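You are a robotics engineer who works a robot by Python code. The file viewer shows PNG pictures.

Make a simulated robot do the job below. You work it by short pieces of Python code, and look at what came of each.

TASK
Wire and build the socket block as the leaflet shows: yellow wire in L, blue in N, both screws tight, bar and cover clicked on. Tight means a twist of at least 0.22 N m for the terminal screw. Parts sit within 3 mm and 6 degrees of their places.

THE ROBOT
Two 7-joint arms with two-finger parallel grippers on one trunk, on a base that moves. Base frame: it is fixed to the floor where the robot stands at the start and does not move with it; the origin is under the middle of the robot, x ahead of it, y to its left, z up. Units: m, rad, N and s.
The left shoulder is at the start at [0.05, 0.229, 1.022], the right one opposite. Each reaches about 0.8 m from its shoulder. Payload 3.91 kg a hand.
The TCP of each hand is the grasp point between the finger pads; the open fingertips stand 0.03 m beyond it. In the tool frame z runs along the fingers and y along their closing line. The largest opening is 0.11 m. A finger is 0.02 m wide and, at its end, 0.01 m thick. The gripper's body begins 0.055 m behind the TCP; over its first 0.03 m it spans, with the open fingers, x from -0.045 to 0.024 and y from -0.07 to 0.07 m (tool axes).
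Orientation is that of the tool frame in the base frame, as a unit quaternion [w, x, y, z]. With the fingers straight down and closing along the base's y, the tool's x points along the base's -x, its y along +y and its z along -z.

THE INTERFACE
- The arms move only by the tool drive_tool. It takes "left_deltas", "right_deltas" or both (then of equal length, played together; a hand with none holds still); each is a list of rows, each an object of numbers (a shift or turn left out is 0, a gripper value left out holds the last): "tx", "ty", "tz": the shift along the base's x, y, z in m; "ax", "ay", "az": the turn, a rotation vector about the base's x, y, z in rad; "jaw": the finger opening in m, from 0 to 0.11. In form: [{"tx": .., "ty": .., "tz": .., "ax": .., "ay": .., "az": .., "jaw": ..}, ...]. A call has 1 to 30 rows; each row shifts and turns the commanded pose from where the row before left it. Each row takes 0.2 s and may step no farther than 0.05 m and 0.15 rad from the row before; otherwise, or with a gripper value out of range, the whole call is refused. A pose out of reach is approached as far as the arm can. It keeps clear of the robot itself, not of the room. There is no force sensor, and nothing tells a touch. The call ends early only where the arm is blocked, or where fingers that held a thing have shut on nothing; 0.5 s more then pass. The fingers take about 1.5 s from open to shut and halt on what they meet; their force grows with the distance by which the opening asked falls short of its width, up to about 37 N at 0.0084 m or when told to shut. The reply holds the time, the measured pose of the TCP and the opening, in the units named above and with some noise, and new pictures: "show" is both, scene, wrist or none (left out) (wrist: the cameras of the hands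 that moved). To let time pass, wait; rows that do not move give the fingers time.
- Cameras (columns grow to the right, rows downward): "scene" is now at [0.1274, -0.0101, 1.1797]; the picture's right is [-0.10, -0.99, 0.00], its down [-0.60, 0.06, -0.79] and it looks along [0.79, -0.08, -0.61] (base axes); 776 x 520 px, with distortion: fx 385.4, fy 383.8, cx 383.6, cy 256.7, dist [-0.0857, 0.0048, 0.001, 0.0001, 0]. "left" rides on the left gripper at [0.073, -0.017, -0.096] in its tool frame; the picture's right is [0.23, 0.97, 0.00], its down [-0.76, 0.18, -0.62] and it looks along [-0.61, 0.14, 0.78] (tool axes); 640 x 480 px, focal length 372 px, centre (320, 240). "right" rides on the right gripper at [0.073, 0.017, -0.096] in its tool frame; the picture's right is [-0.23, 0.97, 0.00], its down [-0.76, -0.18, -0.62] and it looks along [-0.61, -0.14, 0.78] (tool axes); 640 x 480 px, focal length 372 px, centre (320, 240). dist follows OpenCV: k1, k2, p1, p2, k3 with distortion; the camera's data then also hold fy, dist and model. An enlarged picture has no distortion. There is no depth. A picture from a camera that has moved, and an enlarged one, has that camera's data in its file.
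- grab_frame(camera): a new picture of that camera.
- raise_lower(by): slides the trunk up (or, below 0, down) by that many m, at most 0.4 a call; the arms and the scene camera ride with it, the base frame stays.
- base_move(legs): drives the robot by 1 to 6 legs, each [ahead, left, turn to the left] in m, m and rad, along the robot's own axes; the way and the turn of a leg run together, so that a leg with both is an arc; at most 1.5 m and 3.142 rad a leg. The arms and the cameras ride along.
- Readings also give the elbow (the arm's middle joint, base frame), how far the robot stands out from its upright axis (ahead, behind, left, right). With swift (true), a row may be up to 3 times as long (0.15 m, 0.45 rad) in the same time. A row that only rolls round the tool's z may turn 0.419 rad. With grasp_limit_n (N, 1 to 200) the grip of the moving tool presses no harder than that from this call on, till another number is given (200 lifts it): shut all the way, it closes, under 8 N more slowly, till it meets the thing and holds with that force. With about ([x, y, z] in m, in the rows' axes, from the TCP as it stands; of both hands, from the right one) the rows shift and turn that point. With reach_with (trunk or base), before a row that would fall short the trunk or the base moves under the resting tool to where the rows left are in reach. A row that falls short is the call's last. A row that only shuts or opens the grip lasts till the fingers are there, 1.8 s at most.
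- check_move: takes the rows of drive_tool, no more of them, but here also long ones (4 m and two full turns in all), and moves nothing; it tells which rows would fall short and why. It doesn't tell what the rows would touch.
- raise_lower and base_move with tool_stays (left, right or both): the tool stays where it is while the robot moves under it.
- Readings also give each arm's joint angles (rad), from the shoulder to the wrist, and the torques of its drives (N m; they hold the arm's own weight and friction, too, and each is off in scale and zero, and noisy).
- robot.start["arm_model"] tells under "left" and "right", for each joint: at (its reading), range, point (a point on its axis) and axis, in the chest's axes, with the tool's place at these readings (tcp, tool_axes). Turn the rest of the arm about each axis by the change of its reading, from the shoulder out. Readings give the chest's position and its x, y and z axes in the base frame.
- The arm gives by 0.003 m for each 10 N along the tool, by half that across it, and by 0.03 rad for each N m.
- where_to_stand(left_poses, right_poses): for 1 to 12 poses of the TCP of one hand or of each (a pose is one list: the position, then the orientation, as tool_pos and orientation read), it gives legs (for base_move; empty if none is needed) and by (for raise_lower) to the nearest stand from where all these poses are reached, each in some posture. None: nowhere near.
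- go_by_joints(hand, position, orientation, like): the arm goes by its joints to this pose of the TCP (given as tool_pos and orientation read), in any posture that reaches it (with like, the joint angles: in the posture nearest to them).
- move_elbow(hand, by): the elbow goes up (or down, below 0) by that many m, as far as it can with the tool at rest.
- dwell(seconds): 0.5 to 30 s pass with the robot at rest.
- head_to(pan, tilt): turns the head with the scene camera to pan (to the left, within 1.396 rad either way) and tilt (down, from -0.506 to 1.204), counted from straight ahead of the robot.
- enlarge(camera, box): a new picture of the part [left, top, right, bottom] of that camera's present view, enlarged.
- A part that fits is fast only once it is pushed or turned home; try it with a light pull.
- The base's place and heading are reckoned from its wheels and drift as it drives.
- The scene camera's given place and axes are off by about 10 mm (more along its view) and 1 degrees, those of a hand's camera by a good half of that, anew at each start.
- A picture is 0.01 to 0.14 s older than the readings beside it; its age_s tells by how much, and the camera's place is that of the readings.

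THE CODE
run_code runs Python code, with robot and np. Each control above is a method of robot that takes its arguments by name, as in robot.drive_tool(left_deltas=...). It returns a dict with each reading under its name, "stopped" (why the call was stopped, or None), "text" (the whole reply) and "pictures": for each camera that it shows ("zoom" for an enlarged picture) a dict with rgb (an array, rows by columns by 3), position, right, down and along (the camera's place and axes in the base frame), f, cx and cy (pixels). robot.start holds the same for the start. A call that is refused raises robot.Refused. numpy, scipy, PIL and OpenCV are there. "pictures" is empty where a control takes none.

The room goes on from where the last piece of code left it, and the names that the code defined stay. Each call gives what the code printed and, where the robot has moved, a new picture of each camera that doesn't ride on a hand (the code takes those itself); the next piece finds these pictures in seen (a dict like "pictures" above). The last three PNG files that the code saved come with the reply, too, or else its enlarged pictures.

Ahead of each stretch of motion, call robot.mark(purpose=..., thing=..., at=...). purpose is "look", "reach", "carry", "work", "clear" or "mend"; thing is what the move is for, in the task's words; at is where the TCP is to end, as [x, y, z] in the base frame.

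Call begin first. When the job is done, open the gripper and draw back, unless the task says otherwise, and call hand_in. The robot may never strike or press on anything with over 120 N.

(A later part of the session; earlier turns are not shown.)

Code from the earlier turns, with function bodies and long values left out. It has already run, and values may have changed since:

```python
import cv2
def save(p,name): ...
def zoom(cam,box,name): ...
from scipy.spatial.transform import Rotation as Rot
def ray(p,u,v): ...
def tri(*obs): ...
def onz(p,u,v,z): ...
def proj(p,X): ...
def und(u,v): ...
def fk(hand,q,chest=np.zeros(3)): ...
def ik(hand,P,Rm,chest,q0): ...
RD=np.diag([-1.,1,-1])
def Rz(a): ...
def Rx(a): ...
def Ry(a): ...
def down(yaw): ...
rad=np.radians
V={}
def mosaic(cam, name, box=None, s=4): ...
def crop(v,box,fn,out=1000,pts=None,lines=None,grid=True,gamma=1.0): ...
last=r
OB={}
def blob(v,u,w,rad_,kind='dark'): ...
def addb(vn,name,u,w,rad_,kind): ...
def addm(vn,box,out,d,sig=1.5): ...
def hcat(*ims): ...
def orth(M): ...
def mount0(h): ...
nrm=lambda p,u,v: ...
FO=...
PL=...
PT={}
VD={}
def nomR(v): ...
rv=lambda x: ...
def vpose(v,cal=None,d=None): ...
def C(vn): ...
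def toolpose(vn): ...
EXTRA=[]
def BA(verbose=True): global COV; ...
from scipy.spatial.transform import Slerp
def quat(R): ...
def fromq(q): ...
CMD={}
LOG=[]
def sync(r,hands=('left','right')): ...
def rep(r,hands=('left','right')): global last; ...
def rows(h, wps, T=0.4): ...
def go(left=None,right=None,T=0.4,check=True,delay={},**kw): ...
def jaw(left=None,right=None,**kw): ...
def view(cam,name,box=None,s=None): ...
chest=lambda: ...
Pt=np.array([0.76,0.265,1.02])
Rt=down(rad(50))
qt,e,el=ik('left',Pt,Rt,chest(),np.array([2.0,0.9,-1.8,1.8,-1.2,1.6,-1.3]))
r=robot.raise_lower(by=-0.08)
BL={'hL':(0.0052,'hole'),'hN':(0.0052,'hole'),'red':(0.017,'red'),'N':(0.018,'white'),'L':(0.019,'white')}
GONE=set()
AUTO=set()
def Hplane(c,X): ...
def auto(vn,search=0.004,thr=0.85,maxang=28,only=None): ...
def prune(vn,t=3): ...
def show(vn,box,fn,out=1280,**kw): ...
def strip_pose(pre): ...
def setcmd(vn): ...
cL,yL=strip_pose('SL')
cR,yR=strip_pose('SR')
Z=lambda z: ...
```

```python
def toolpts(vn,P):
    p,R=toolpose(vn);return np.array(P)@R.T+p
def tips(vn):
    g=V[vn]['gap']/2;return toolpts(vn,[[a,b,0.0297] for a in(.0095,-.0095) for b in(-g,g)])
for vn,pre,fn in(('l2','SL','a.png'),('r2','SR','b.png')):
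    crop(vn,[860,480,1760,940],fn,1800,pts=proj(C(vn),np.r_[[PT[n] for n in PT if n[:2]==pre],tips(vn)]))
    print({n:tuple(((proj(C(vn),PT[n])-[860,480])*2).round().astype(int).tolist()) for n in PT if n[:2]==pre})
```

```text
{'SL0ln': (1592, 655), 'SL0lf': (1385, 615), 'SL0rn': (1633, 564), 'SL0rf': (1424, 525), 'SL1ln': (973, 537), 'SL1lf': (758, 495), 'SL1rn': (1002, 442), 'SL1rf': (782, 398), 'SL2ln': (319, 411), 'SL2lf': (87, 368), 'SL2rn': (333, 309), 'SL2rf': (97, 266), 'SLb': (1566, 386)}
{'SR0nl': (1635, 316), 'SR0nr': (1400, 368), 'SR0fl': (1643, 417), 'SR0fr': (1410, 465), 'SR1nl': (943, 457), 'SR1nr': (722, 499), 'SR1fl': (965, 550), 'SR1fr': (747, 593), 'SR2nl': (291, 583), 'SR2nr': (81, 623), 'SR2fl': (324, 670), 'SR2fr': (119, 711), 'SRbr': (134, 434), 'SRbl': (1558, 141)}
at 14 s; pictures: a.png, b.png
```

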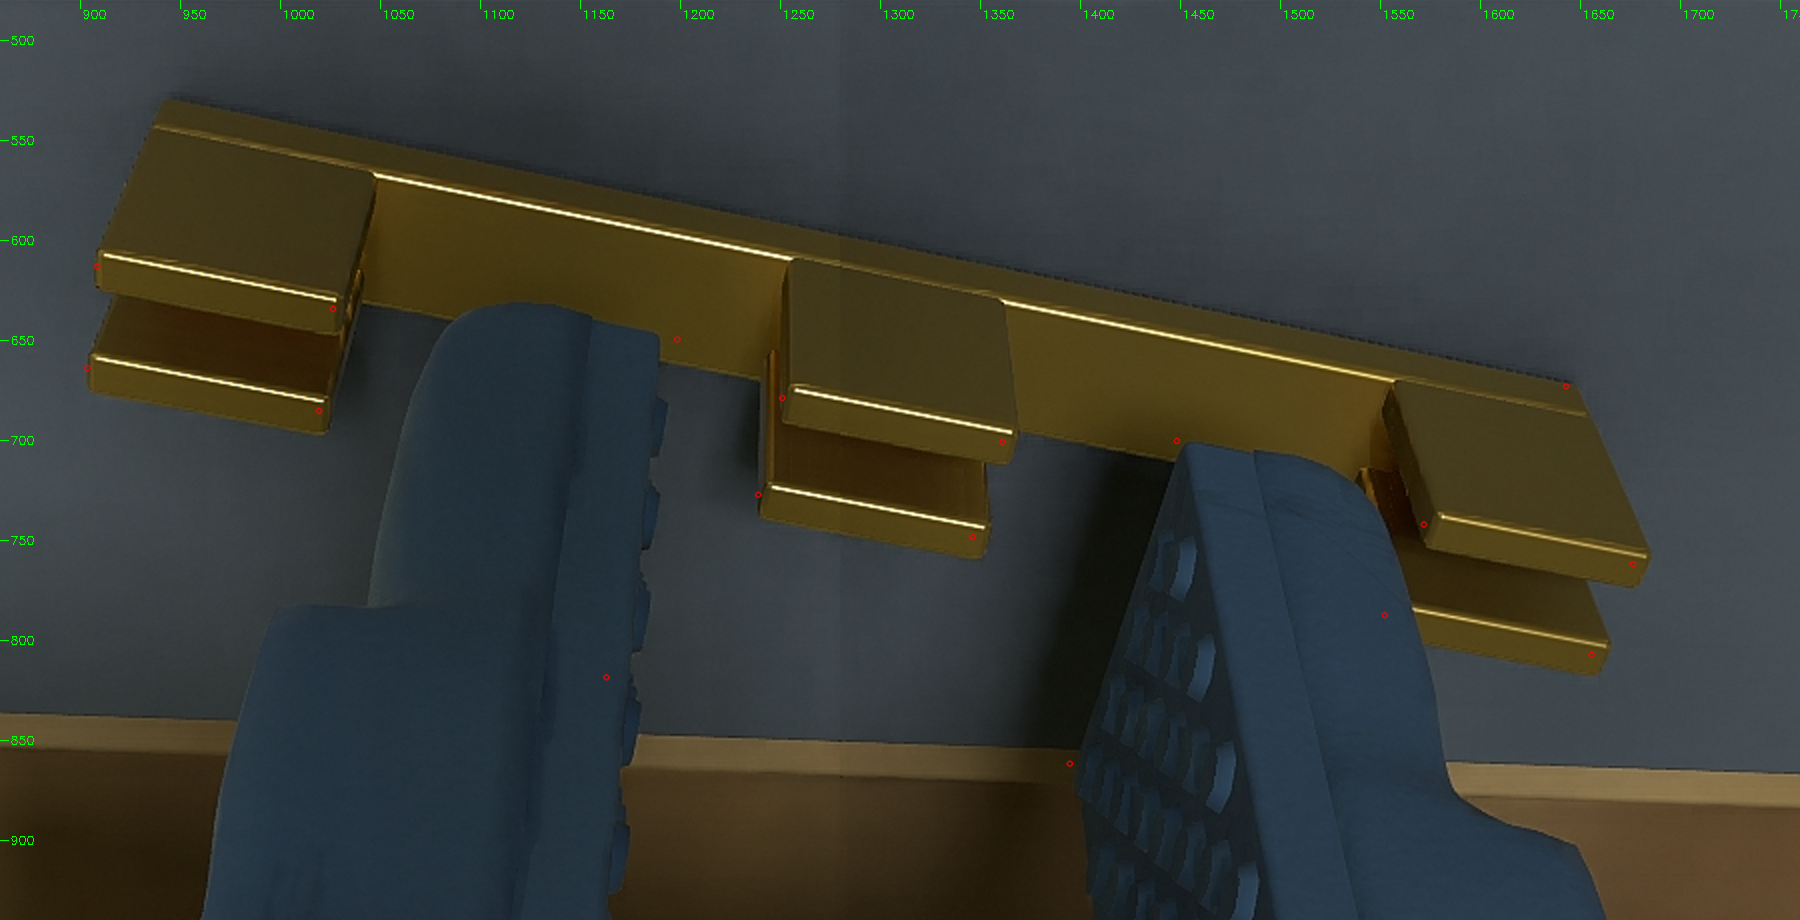

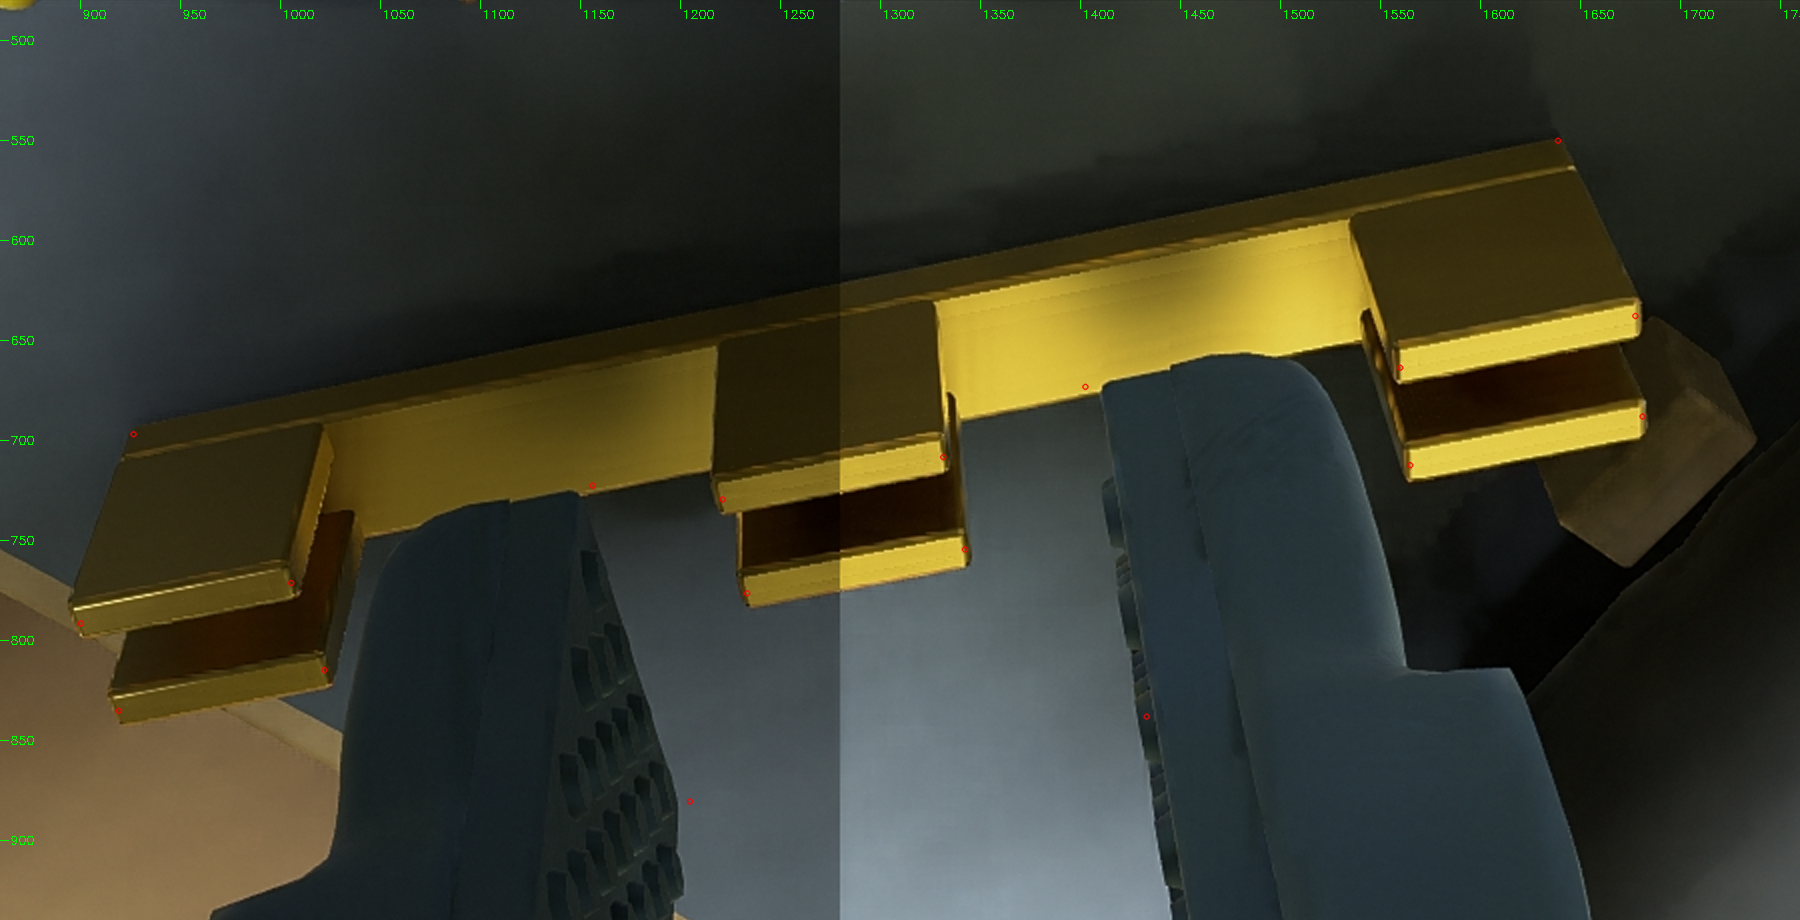

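```python
bx=[860,480,1760,940]
addm('l2',bx,1800,dict(SL2rf=(99,270),SL2rn=(337,315),SL2lf=(91,372),SL2ln=(325,416),SL1rf=(788,404),SL1rn=(1012,446),SL1lf=(764,500),SL1ln=(984,540),SL0rf=(1433,530),SL0rn=(1642,568),SL0ln=(1602,658),SLb=(1570,383)))
addm('r2',bx,1800,dict(SR0nl=(1637,318),SR0nr=(1399,364),SR0fl=(1642,417),SR0fr=(1409,462),SR1nl=(943,452),SR1nr=(719,496),SR1fl=(965,548),SR1fr=(745,589),SR2nl=(290,579),SR2nr=(77,619),SR2fl=(325,668),SR2fr=(116,707),SRbr=(132,427),SRbl=(1560,139)))
OB['l2']['barHf']=(1128*2,380*2,3)
for h in FO: FO[h]=[([P[0],np.sign(P[1])*0.0557,0.0297],n) for P,n in FO[h]]
def addf(vn,box,k,lst):
    v=V[vn]
    for sx,sy,u,w in lst: FO[v['cam']].append(([sx*0.0095,sy*(v['gap']/2+0.0007),0.0297],nrm(v,box[0]+u/k,box[1]+w/k)))
addf('l2',bx,2,[(1,-1,659,334),(1,1,1184,443),(-1,1,1075,788)]);addf('r2',bx,2,[(1,-1,579,490),(1,1,1102,383),(-1,-1,678,803)])
BA()
cL,yL=strip_pose('SL');cR,yR=strip_pose('SR');print(cL,np.degrees(yL),cR,np.degrees(yR),PT['N'],COV['N'])
setcmd('l2');setcmd('r2')
print(np.linalg.norm(PT['c1f']-PT['c3f']),np.linalg.norm(PT['hL']-PT['hN']))
for vn in V:
    if 'q' in V[vn]:
        p,R=toolpose(vn);pf,Rf,_,_=fk(V[vn]['cam'],V[vn]['q'],V[vn]['chest']);print(vn,((p-pf)*1000).round(1),((p-V[vn]['tcp'])*1000).round(1),V[vn]['chest'])
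```

```text
fingleft [-0.5  0.7 -0.5 -0.  -0.2  0.2  0.6  0.6  0.4  0.8  0.2  0.4  0.5 -2.9]
fingright [ 0.1 -0.2 -0.1 -1.1 -0.1  0.4 -0.   1.   0.3 -0.1 -0.5  0.3  0.1 -0.2]
s0 69 rms 0.36 [ 0.1  0.1  0.1 -0.  -0.   0.1] []
l0 50 rms 0.35 [ 0.1  0.7  0.1 -0.   0.  -0.7] []
r0 31 rms 0.33 [-0.3  0.4 -0.3  0.3 -0.5  0.2] []
s1 53 rms 0.34 [-0.   0.1 -0.1  0.  -0.   0.1] []
l1 12 rms 0.56 [-0.3 -0.2 -0.4 -0.3  0.5  1.2] []
r1 23 rms 0.32 [-0.6  0.6  1.3  0.3  0.1  1.7] []
l2 13 rms 0.30 [ 1.1 -0.2  0.2  0.5 -0.1 -1.5] []
r2 14 rms 0.21 [-0.3  1.2 -0.1  0.3  0.3  0.6] []
left [-2.   0.1 -1.6  1.6 -1.3  7.9  0. ] [0.4 0.4 0.5 2.7 2.4 1.7 1.8]
right [-4.4 -2.9 -2.6 -6.6 17.3 -2.9 -1.1] [0.4 0.4 0.5 2.7 2.1 1.7 1.8]
scene [-10.8  -4.1  -1.    2.2  -5.1  -5.4   0. ] [1.1 1.  1.2 2.1 2.1 1.8 1.9]
[0.7972 0.2772 0.8091] 77.41287578671904 [ 0.7637 -0.1872  0.8091] -45.40573100495069 [ 0.7288 -0.0031  0.7903] [0.0005 0.0004 0.0007]
l2 tool [0.7978 0.2784 0.8458] [77.18  0.37 -0.09] minus cmd [-0.5  0.5 -0.6] [-0.09  0.37 -0.18]
r2 tool [ 0.7662 -0.1878  0.8437] [-45.18   0.14  -0.08] minus cmd [ 1.9 -0.  -2.7] [-0.08  0.14  0.2 ]
0.06817377198047646 0.0190389368216156
l1 [-1.5  1.6 -0. ] [0.2 0.1 1. ] [ 0.3217 -0.0005  0.9411]
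r1 [ 0.1  0.9 -0.2] [-0.  -0.6  0.5] [ 0.3217 -0.0005  0.9411]
l2 [-1.8  1.6 -0.3] [-0.5  0.1 -0.8] [ 0.3218 -0.0005  0.9411]
r2 [ 0.4  0.6 -0.5] [-0.  -1.  -0.4] [ 0.3218 -0.0005  0.9411]
at 14 s; pictures: none, as the robot has not moved
```

```python
def distc(a,b,d,s):
    return lambda oc,ov,op:([op[a]+k for k in range(3)]+[op[b]+k for k in range(3)],lambda y:np.array([(np.linalg.norm(y[:3]-y[3:])-d)/s]),None)
EXTRA[:]=[distc('c1f','c3f',0.068,0.0001),distc('c1n','c3n',0.068,0.0001)]
BA(False);cL,yL=strip_pose('SL');cR,yR=strip_pose('SR');print(cL,cR,PT['N']);setcmd('l2');setcmd('r2')
def est(h,vn,r=None):
    r=r or last;p,R=toolpose(vn);pf,Rf,_,_=fk(h,V[vn]['q'],V[vn]['chest']);p2,R2,_,_=fk(h,r[h+'_joint angles'],np.array(r['chest position']))
    return p2+p-pf,R@Rf.T@R2
def err(h,vn):
    p,R=est(h,vn);print(h,'est',p,'minus cmd',((p-CMD[h][0])*1000).round(1),np.degrees(Rot.from_matrix(R@CMD[h][1].T).as_rotvec()).round(2))
go(left=[(cL+Z(0.032),down(yL),None,0.04),(cL+Z(0.0195),None,None,0.04)],right=[(cR+Z(0.032),down(yR),None,0.04),(cR+Z(0.0195),None,None,0.04)],T=0.2)
err('left','l2');err('right','r2')
```

```text
[0.797  0.2769 0.8095] [ 0.7636 -0.1869  0.8095] [ 0.7287 -0.003   0.7907]
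l2 tool [0.7976 0.2783 0.8459] [77.18  0.38 -0.09] minus cmd [-0.1 -0.1  0.1] [-0.    0.01  0.  ]
r2 tool [ 0.7661 -0.1877  0.8438] [-45.18   0.14  -0.08] minus cmd [-0.1  0.2  0.1] [ 0.  0. -0.]
t 15.6 left [0.7978, 0.2763, 0.8286] rot [77.5  0.  -0. ] gap 0.0241 q [1.93, 0.92, -1.815, 1.686, -1.353, 1.59, -1.047] tau [11.5, -1.68, 5.4, -0.67, -0.04, -0.05, 0.13] el [0.56 0.46 1.01]
t 15.6 right [0.7618, -0.1866, 0.8307] rot [-45.6  -0.4  -0. ] gap 0.0238 q [1.951, 0.784, -1.799, 1.847, -1.307, 1.541, -1.314] tau [10.81, -0.92, 7.41, -2.33, -0.02, -0.02, 0.04] el [ 0.59 -0.44  1.02]
left est [0.7964 0.2765 0.8282] minus cmd [-0.6 -0.4 -0.8] [0.03 0.05 0.31]
right est [ 0.7627 -0.187   0.8299] minus cmd [-0.8 -0.1  0.9] [-0.13 -0.36 -0.21]
at 16 s; pictures: scene
```

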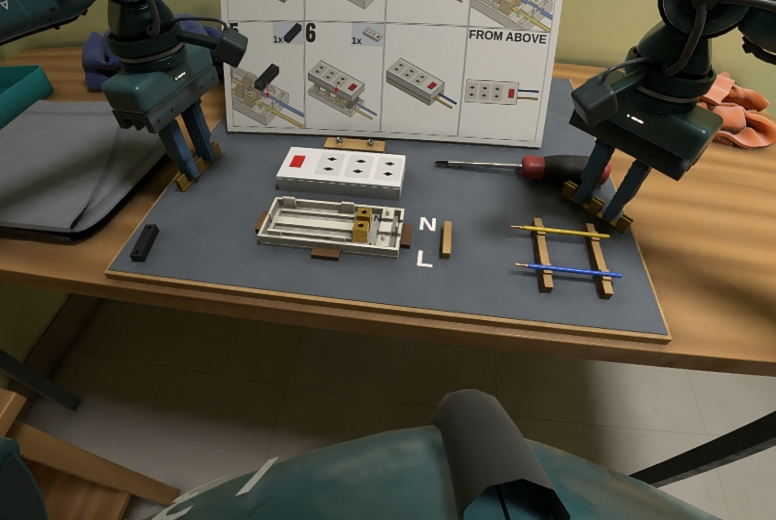

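```python
def blockframe():
    global BO,BR,BY
    d=PT['Bfl']-PT['Bfr']+PT['Bnl']-PT['Bnr'];BY=np.arctan2(d[1],d[0])-np.pi/2;BR=Rz(BY)
    BO=np.mean([PT[n] for n in PL['rim']],0);BO[2]=PT['N'][2]
blockframe()
B=lambda x,y,z:BO+BR@np.array([x,y,z])/1000
toB=lambda P:((np.array(P)-BO)@BR*1000).round(2)
print(BO,np.degrees(BY))
for n in('hL','hN','Bfl','Bnr','pinN','pinL','chNfl','chLfl','tLnl','tNfr'): print(n,toB(PT[n]))
jaw(left=0,right=0,grasp_limit_n=20)
gL=est('left','l2');gR=est('right','r2')
GONE|={n for n in PT if n[:2] in('SL','SR')}
robot.mark(purpose='carry',thing='contact strips',at=B(9.5,20,42).tolist())
go(left=[(CMD['left'][0]+Z(0.04),None,None,0.1),(B(9.5,20,78),down(BY),None,0.15),(B(9.5,20,65),None,None,0.05)],
   right=[(CMD['right'][0]+Z(0.045),None,None,0.1),([0.735,-0.10,0.88],down(rad(-10)),None,0.07)])
view('left','l3');print(auto('l3',0.002,maxang=40));BA(False);prune('l3');BA(['l3'])
show('l3',[0,0,2560,1440],'b.png')
```

```text
[0.7096 0.0942 0.7907] -2.8132671848824837
hL [ -9.38 -31.12  22.39]
hN [  9.63 -31.12  22.39]
Bfl [28.76 70.09 14.05]
Bnr [-28.84 -70.06  14.  ]
pinN [ 17.71 -54.25  19.44]
pinL [-17.41 -53.94  19.79]
chNfl [14.87 60.55  8.24]
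chLfl [-4.65 60.24  8.65]
tLnl [-15.74 -24.18  22.09]
tNfr [ 16.03 -37.96  22.13]
t 17.1 left [0.7977, 0.2765, 0.8285] rot [77.5  0.  -0. ] gap 0.0116 q [1.93, 0.92, -1.815, 1.686, -1.353, 1.59, -1.047] tau [11.69, -2.07, 5.42, -1.07, -0.04, -0.04, 0.07] el [0.56 0.46 1.01]
t 17.1 right [0.7617, -0.1866, 0.8307] rot [-45.6  -0.4  -0. ] gap 0.0118 q [1.951, 0.784, -1.798, 1.847, -1.307, 1.541, -1.314] tau [11.06, -1.5, 7.43, -2.45, -0.08, -0.03, 0.09] el [ 0.59 -0.44  1.02]
t 20.8 left [0.7202, 0.1124, 0.8581] rot [-2.9 -0.1 -0.5] gap 0.0115 q [1.915, 0.632, -1.632, 1.922, -1.262, 1.602, -1.906] tau [10.83, -0.73, 4.84, -1.72, -0.09, -0.08, 0.17] el [0.62 0.4  1.03]
t 20.8 right [0.7325, -0.0997, 0.8823] rot [-10.2  -0.1   0.1] gap 0.0117 q [1.981, 0.571, -1.651, 1.829, -1.203, 1.62, -1.707] tau [11.44, -0.06, 7.47, -3.17, -0.01, -0.02, 0.07] el [ 0.62 -0.38  1.05]
13
l3 12 rms 0.32 [-0.9 -0.5  1.1 -0.1  0.5  0.8] []
at 21 s; pictures: scene, b.png
```

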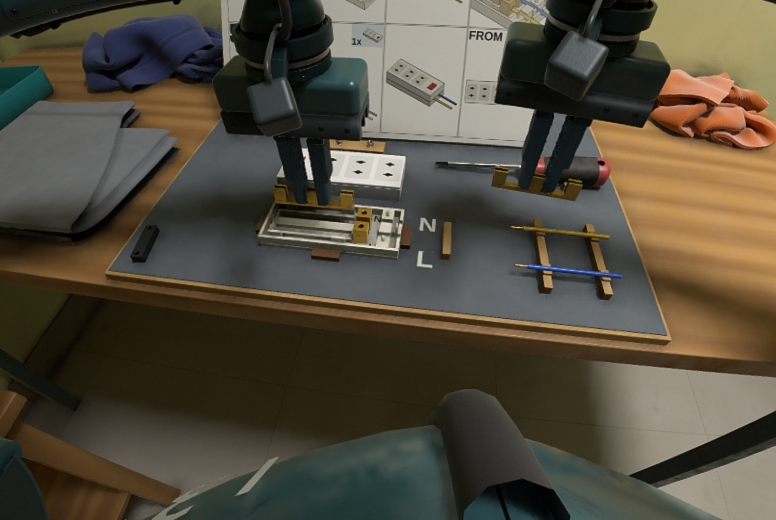

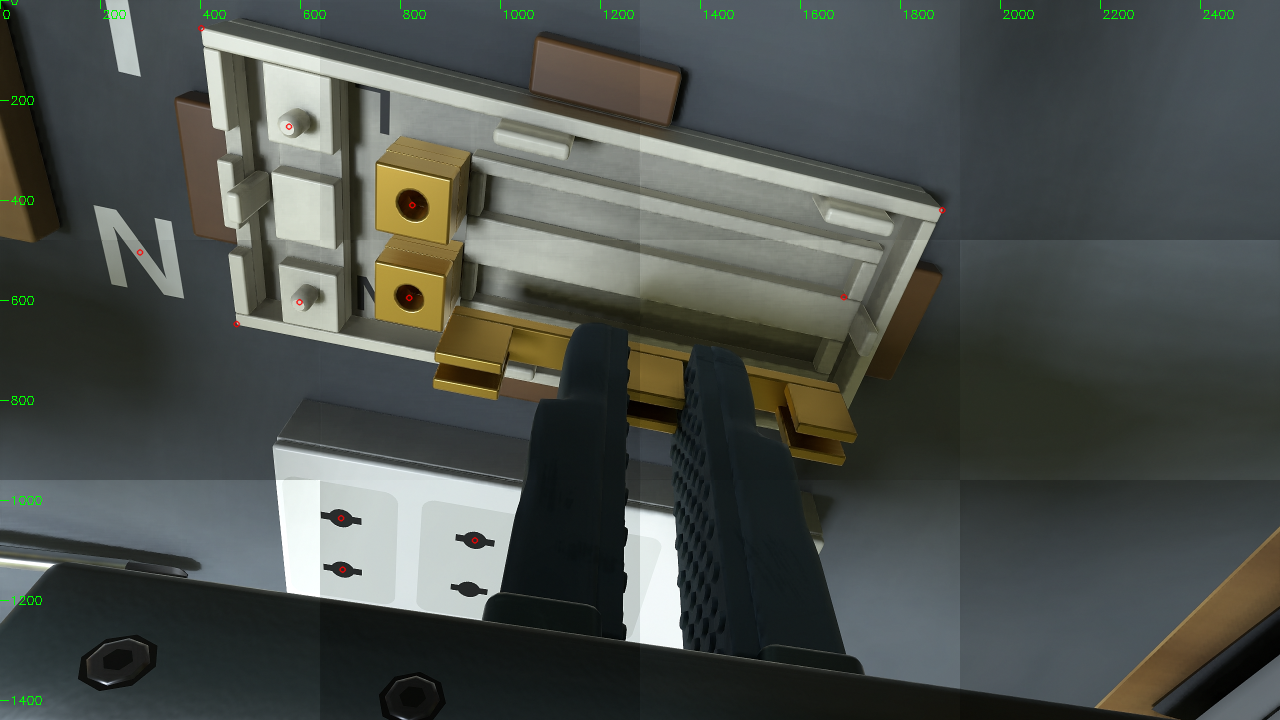

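```python
blockframe()
def boxl(x0,x1,y0,y1,z0,z1,T=None,top=False):
    T=T or B;c=[(x0,y0),(x1,y0),(x1,y1),(x0,y1)];L=[]
    for i in range(4):
        a,b=c[i],c[(i+1)%4];L.append((T(*a,z1),T(*b,z1)))
        if not top: L+=[(T(*a,z0),T(*b,z0)),(T(*a,z0),T(*a,z1))]
    return L
def pl_(vn,L): c=C(vn);return [(proj(c,a),proj(c,b)) for a,b in L]
def frame(p,R): return lambda x,y,z:p+R@np.array([x,y,z])/1000
def stripl(T): return boxl(-4,4,-40,40,0,0,T,True)+sum([boxl(a,b,y-6,y+6,0,19,T,True) for y in(-34,0,34) for a,b in((-4,-1.7),(1.7,4))],[])
def chl(): return boxl(-14.5,-4.5,-21,61,0,8,top=True)+boxl(4.5,14.5,-21,61,0,8,top=True)+boxl(-29,29,-70,70,0,14,top=True)
def inhand(g,p,R): return g[1].T@(p-g[0]),g[1].T@R
def held(tp,ih): return tp[0]+tp[1]@ih[0],tp[1]@ih[1]
ihL=inhand(gL,cL-Z(0.019),Rz(yL));ihR=inhand(gR,cR-Z(0.019),Rz(yR));print(ihL[0],ihR[0]);ihL[0][1]=0;ihR[0][1]=0
view('scene','s2',[250,160,490,246]);print(auto('s2',0.002));BA(False);prune('s2');BA(['s2']);blockframe()
sp=held(toolpose('l3'),ihL);print(toB(sp[0]),np.degrees(Rot.from_matrix(BR.T@sp[1]).as_rotvec()))
L=chl()+stripl(frame(*sp))
crop('l3',[820,280,1920,960],'a.png',1760,lines=pl_('l3',L))
crop('s2',[1760,1250,2700,1800],'b.png',1700,lines=pl_('s2',L))
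```

```text
[-0.0005 -0.0006  0.0377] [-0.0004  0.0004  0.0397]
15
s2 15 rms 0.30 [-0.1  0.   0.1  0.1 -0.1  0.1] []
[10.07 19.06 28.51] [-0.5637 -0.0704 -0.2888]
at 21 s; pictures: a.png, b.png
```

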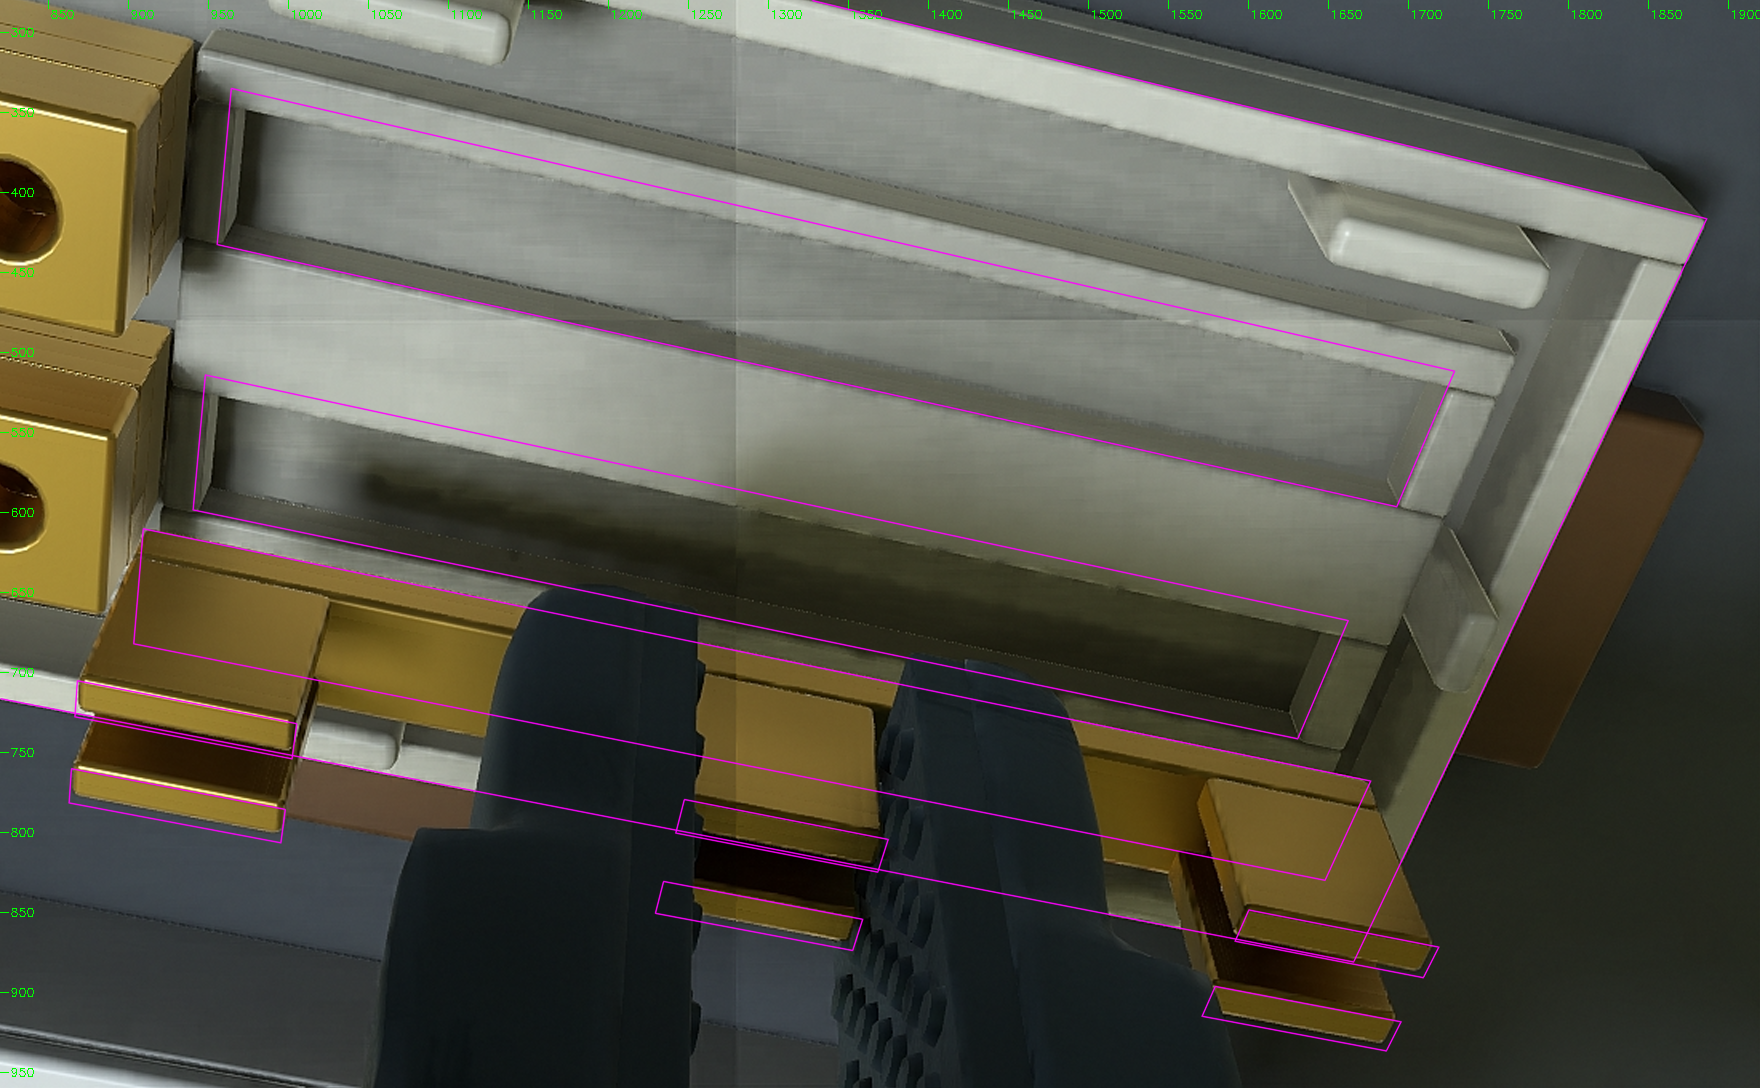

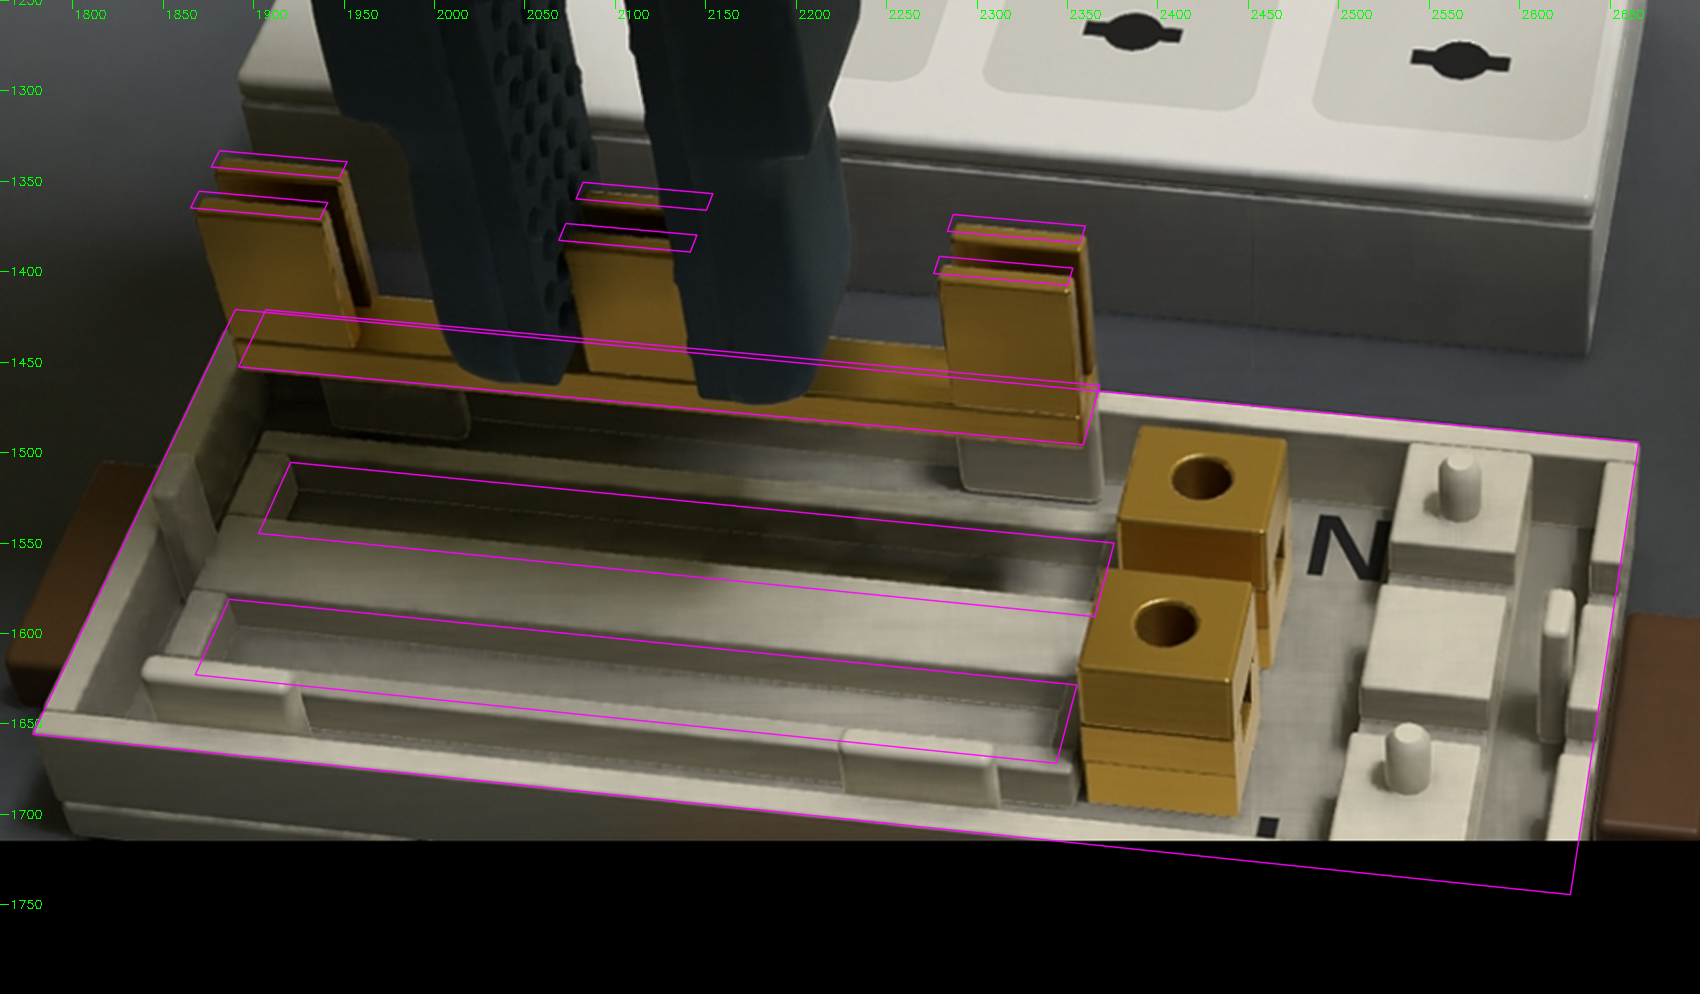

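```python
def chl(): return boxl(-14.1,-4.9,-20.5,60.5,0,9,top=True)+boxl(4.9,14.1,-20.5,60.5,0,9,top=True)+boxl(-29,29,-70,70,0,14,top=True)
def stripl(T): return boxl(-4,4,-40,40,0,0,T,True)+sum([boxl(a,b,y-6,y+6,0,18.4,T,True) for y in(-34,0,34) for a,b in((-4,-1.7),(1.7,4))],[])
def toolfor(p,R,ih):
    Rt=R@ih[1].T;return p-Rt@ih[0],Rt
def where(h,vn,ih,vis=False):
    sp=held(toolpose(vn) if vis else est(h,vn),ih);print('part in block frame',toB(sp[0]),np.degrees(Rot.from_matrix(BR.T@sp[1]).as_rotvec()).round(2));return sp
ihL[0][0]+=0.00015
setcmd('l3')
p,R=toolfor(B(9.5,20,10.5),BR,ihL)
go(left=[(p+Z(0.013),R,None,0.03),(p,None,None,0.03)],T=0.2)
sp=where('left','l3',ihL)
```

```text
l3 tool [0.7203 0.113  0.857 ] [-2.81 -0.07 -0.51] minus cmd [ 0.1 -0.6  1.3] [-0.51 -0.07  0.01]
t 22.0 left [0.7203, 0.1141, 0.8392] rot [-2.3 -0.   0.3] gap 0.0115 q [1.885, 0.628, -1.655, 1.936, -1.299, 1.583, -1.887] tau [10.5, -0.46, 4.98, -0.71, -0.02, -0.04, 0.07] el [0.62 0.39 1.02]
part in block frame [ 9.5  19.96  9.99] [0.27 0.18 0.2 ]
at 22 s; pictures: scene
```

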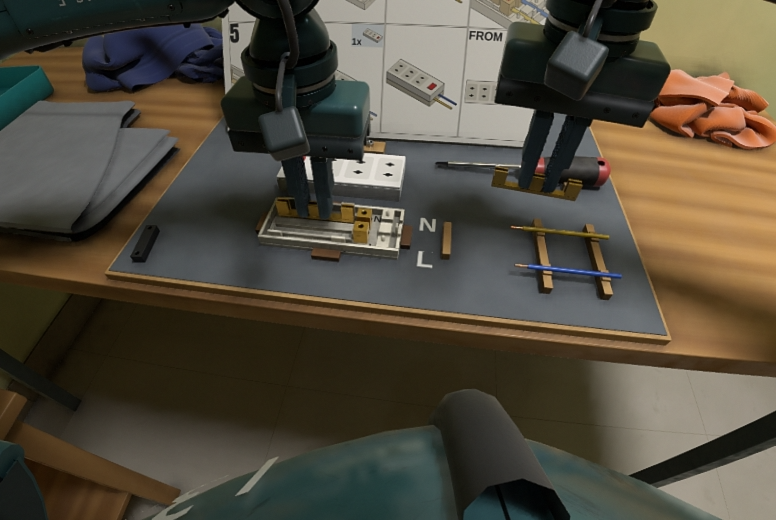

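```python
def look(cam,vn,box=None,s=None,search=0.002):
    view(cam,vn,box,s)
    prev=[n for n in V if n!=vn and V[n]['cam']==cam and 'q' in V[n] and len(OB.get(n,{}))>5]
    if cam!='scene' and prev:
        p,R=est(cam,prev[-1]);t0,R0=mount0(cam)
        VD[vn]=np.r_[p+R@t0-V[vn]['position'],Rot.from_matrix(R@R0@nomR(V[vn]).T).as_rotvec()]
    auto(vn,search,maxang=40);BA(False);prune(vn);BA([vn]);blockframe()
look('left','l4',[0,0,480,360])
sp=where('left','l4',ihL,True)
crop('l4',[800,280,2000,960],'a.png',1700,lines=pl_('l4',chl()+stripl(frame(*sp))))
```

```text
l4 9 rms 0.32 [-0.5 -0.1 -0.5 -0.   1.1 -0.2] []
part in block frame [ 9.86 20.04 10.45] [0.36 0.03 0.24]
at 22 s; pictures: a.png
```

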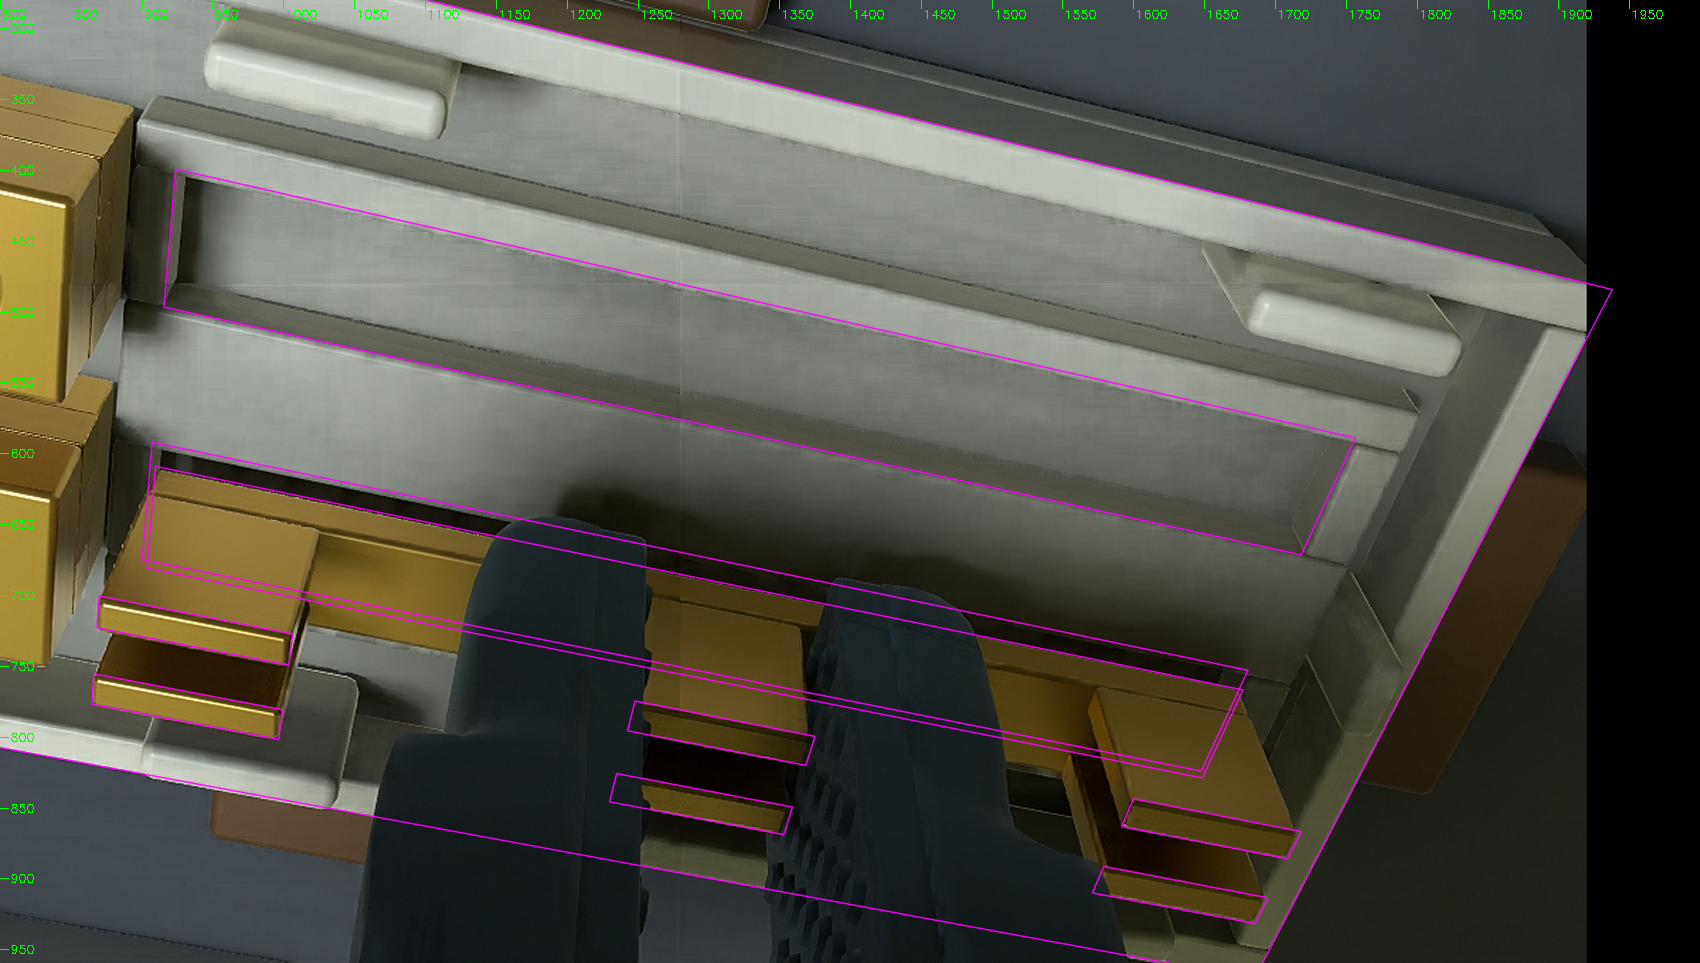

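```python
setcmd('l4')
def wrench(h,r,r0):
    p,R,pts,axs=fk(h,r[h+'_joint angles']);J=np.r_[np.cross(axs,p-pts).T,axs.T]
    dt=np.array(r[h+'_joint torques'])-np.array(r0[h+'_joint torques']);W=1/np.array([.5,.5,.4,.4,.06,.06,.04])
    return -np.linalg.lstsq(J.T*W[:,None],dt*W,rcond=None)[0].round(2)
r0=last
p,R=toolfor(B(9.6,20,2.0),BR@rv(rad([0.2,0,0.12])),ihL)
go(left=[(p+Z(0.008),R,None,0.01),(p,None,None,0.015)],T=0.2)
sp=where('left','l4',ihL);print(wrench('left',last,r0))
```

```text
l4 tool [0.7204 0.1135 0.8391] [-2.3  -0.01  0.41] minus cmd [ 0.4 -0.1  0.1] [0.36 0.01 0.22]
t 22.9 left [0.7189, 0.1132, 0.8376] rot [-2.9 -0.5  0.1] gap 0.0117 q [1.897, 0.634, -1.672, 1.944, -1.3, 1.562, -1.895] tau [5.45, -0.95, 0.45, -1.35, -0.42, -0.14, 0.0] el [0.62 0.4  1.02]
part in block frame [ 9.89 20.28  8.89] [ 0.   -0.45 -0.09]
[-7.46  1.98 14.11 -0.39 -0.99  0.07]
at 23 s; pictures: scene
```

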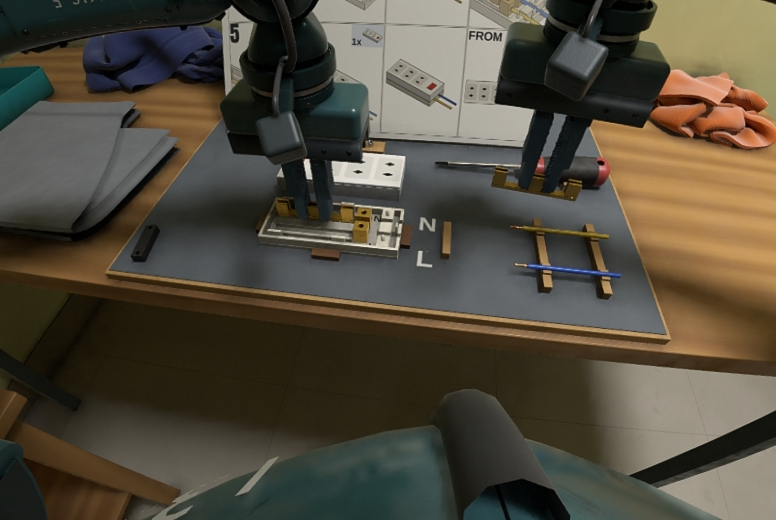

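```python
look('left','l5',[0,0,480,360])
sp=where('left','l5',ihL,True)
crop('l5',[800,480,1800,960],'a.png',1800,gamma=0.7)
look('scene','s3',[250,170,379,256])
crop('s3',[1800,1380,2450,1700],'b.png',1800,gamma=0.7)
```

```text
l5 9 rms 0.27 [ 0.4 -0.2 -0.4 -1.1 -0.2  0.6] []
part in block frame [ 9.15 19.96  8.92] [ 0.1  -0.44 -0.27]
s3 9 rms 0.58 [ 0.  -0.   0.1 -0.1 -0.1  0.4] []
at 23 s; pictures: a.png, b.png
```

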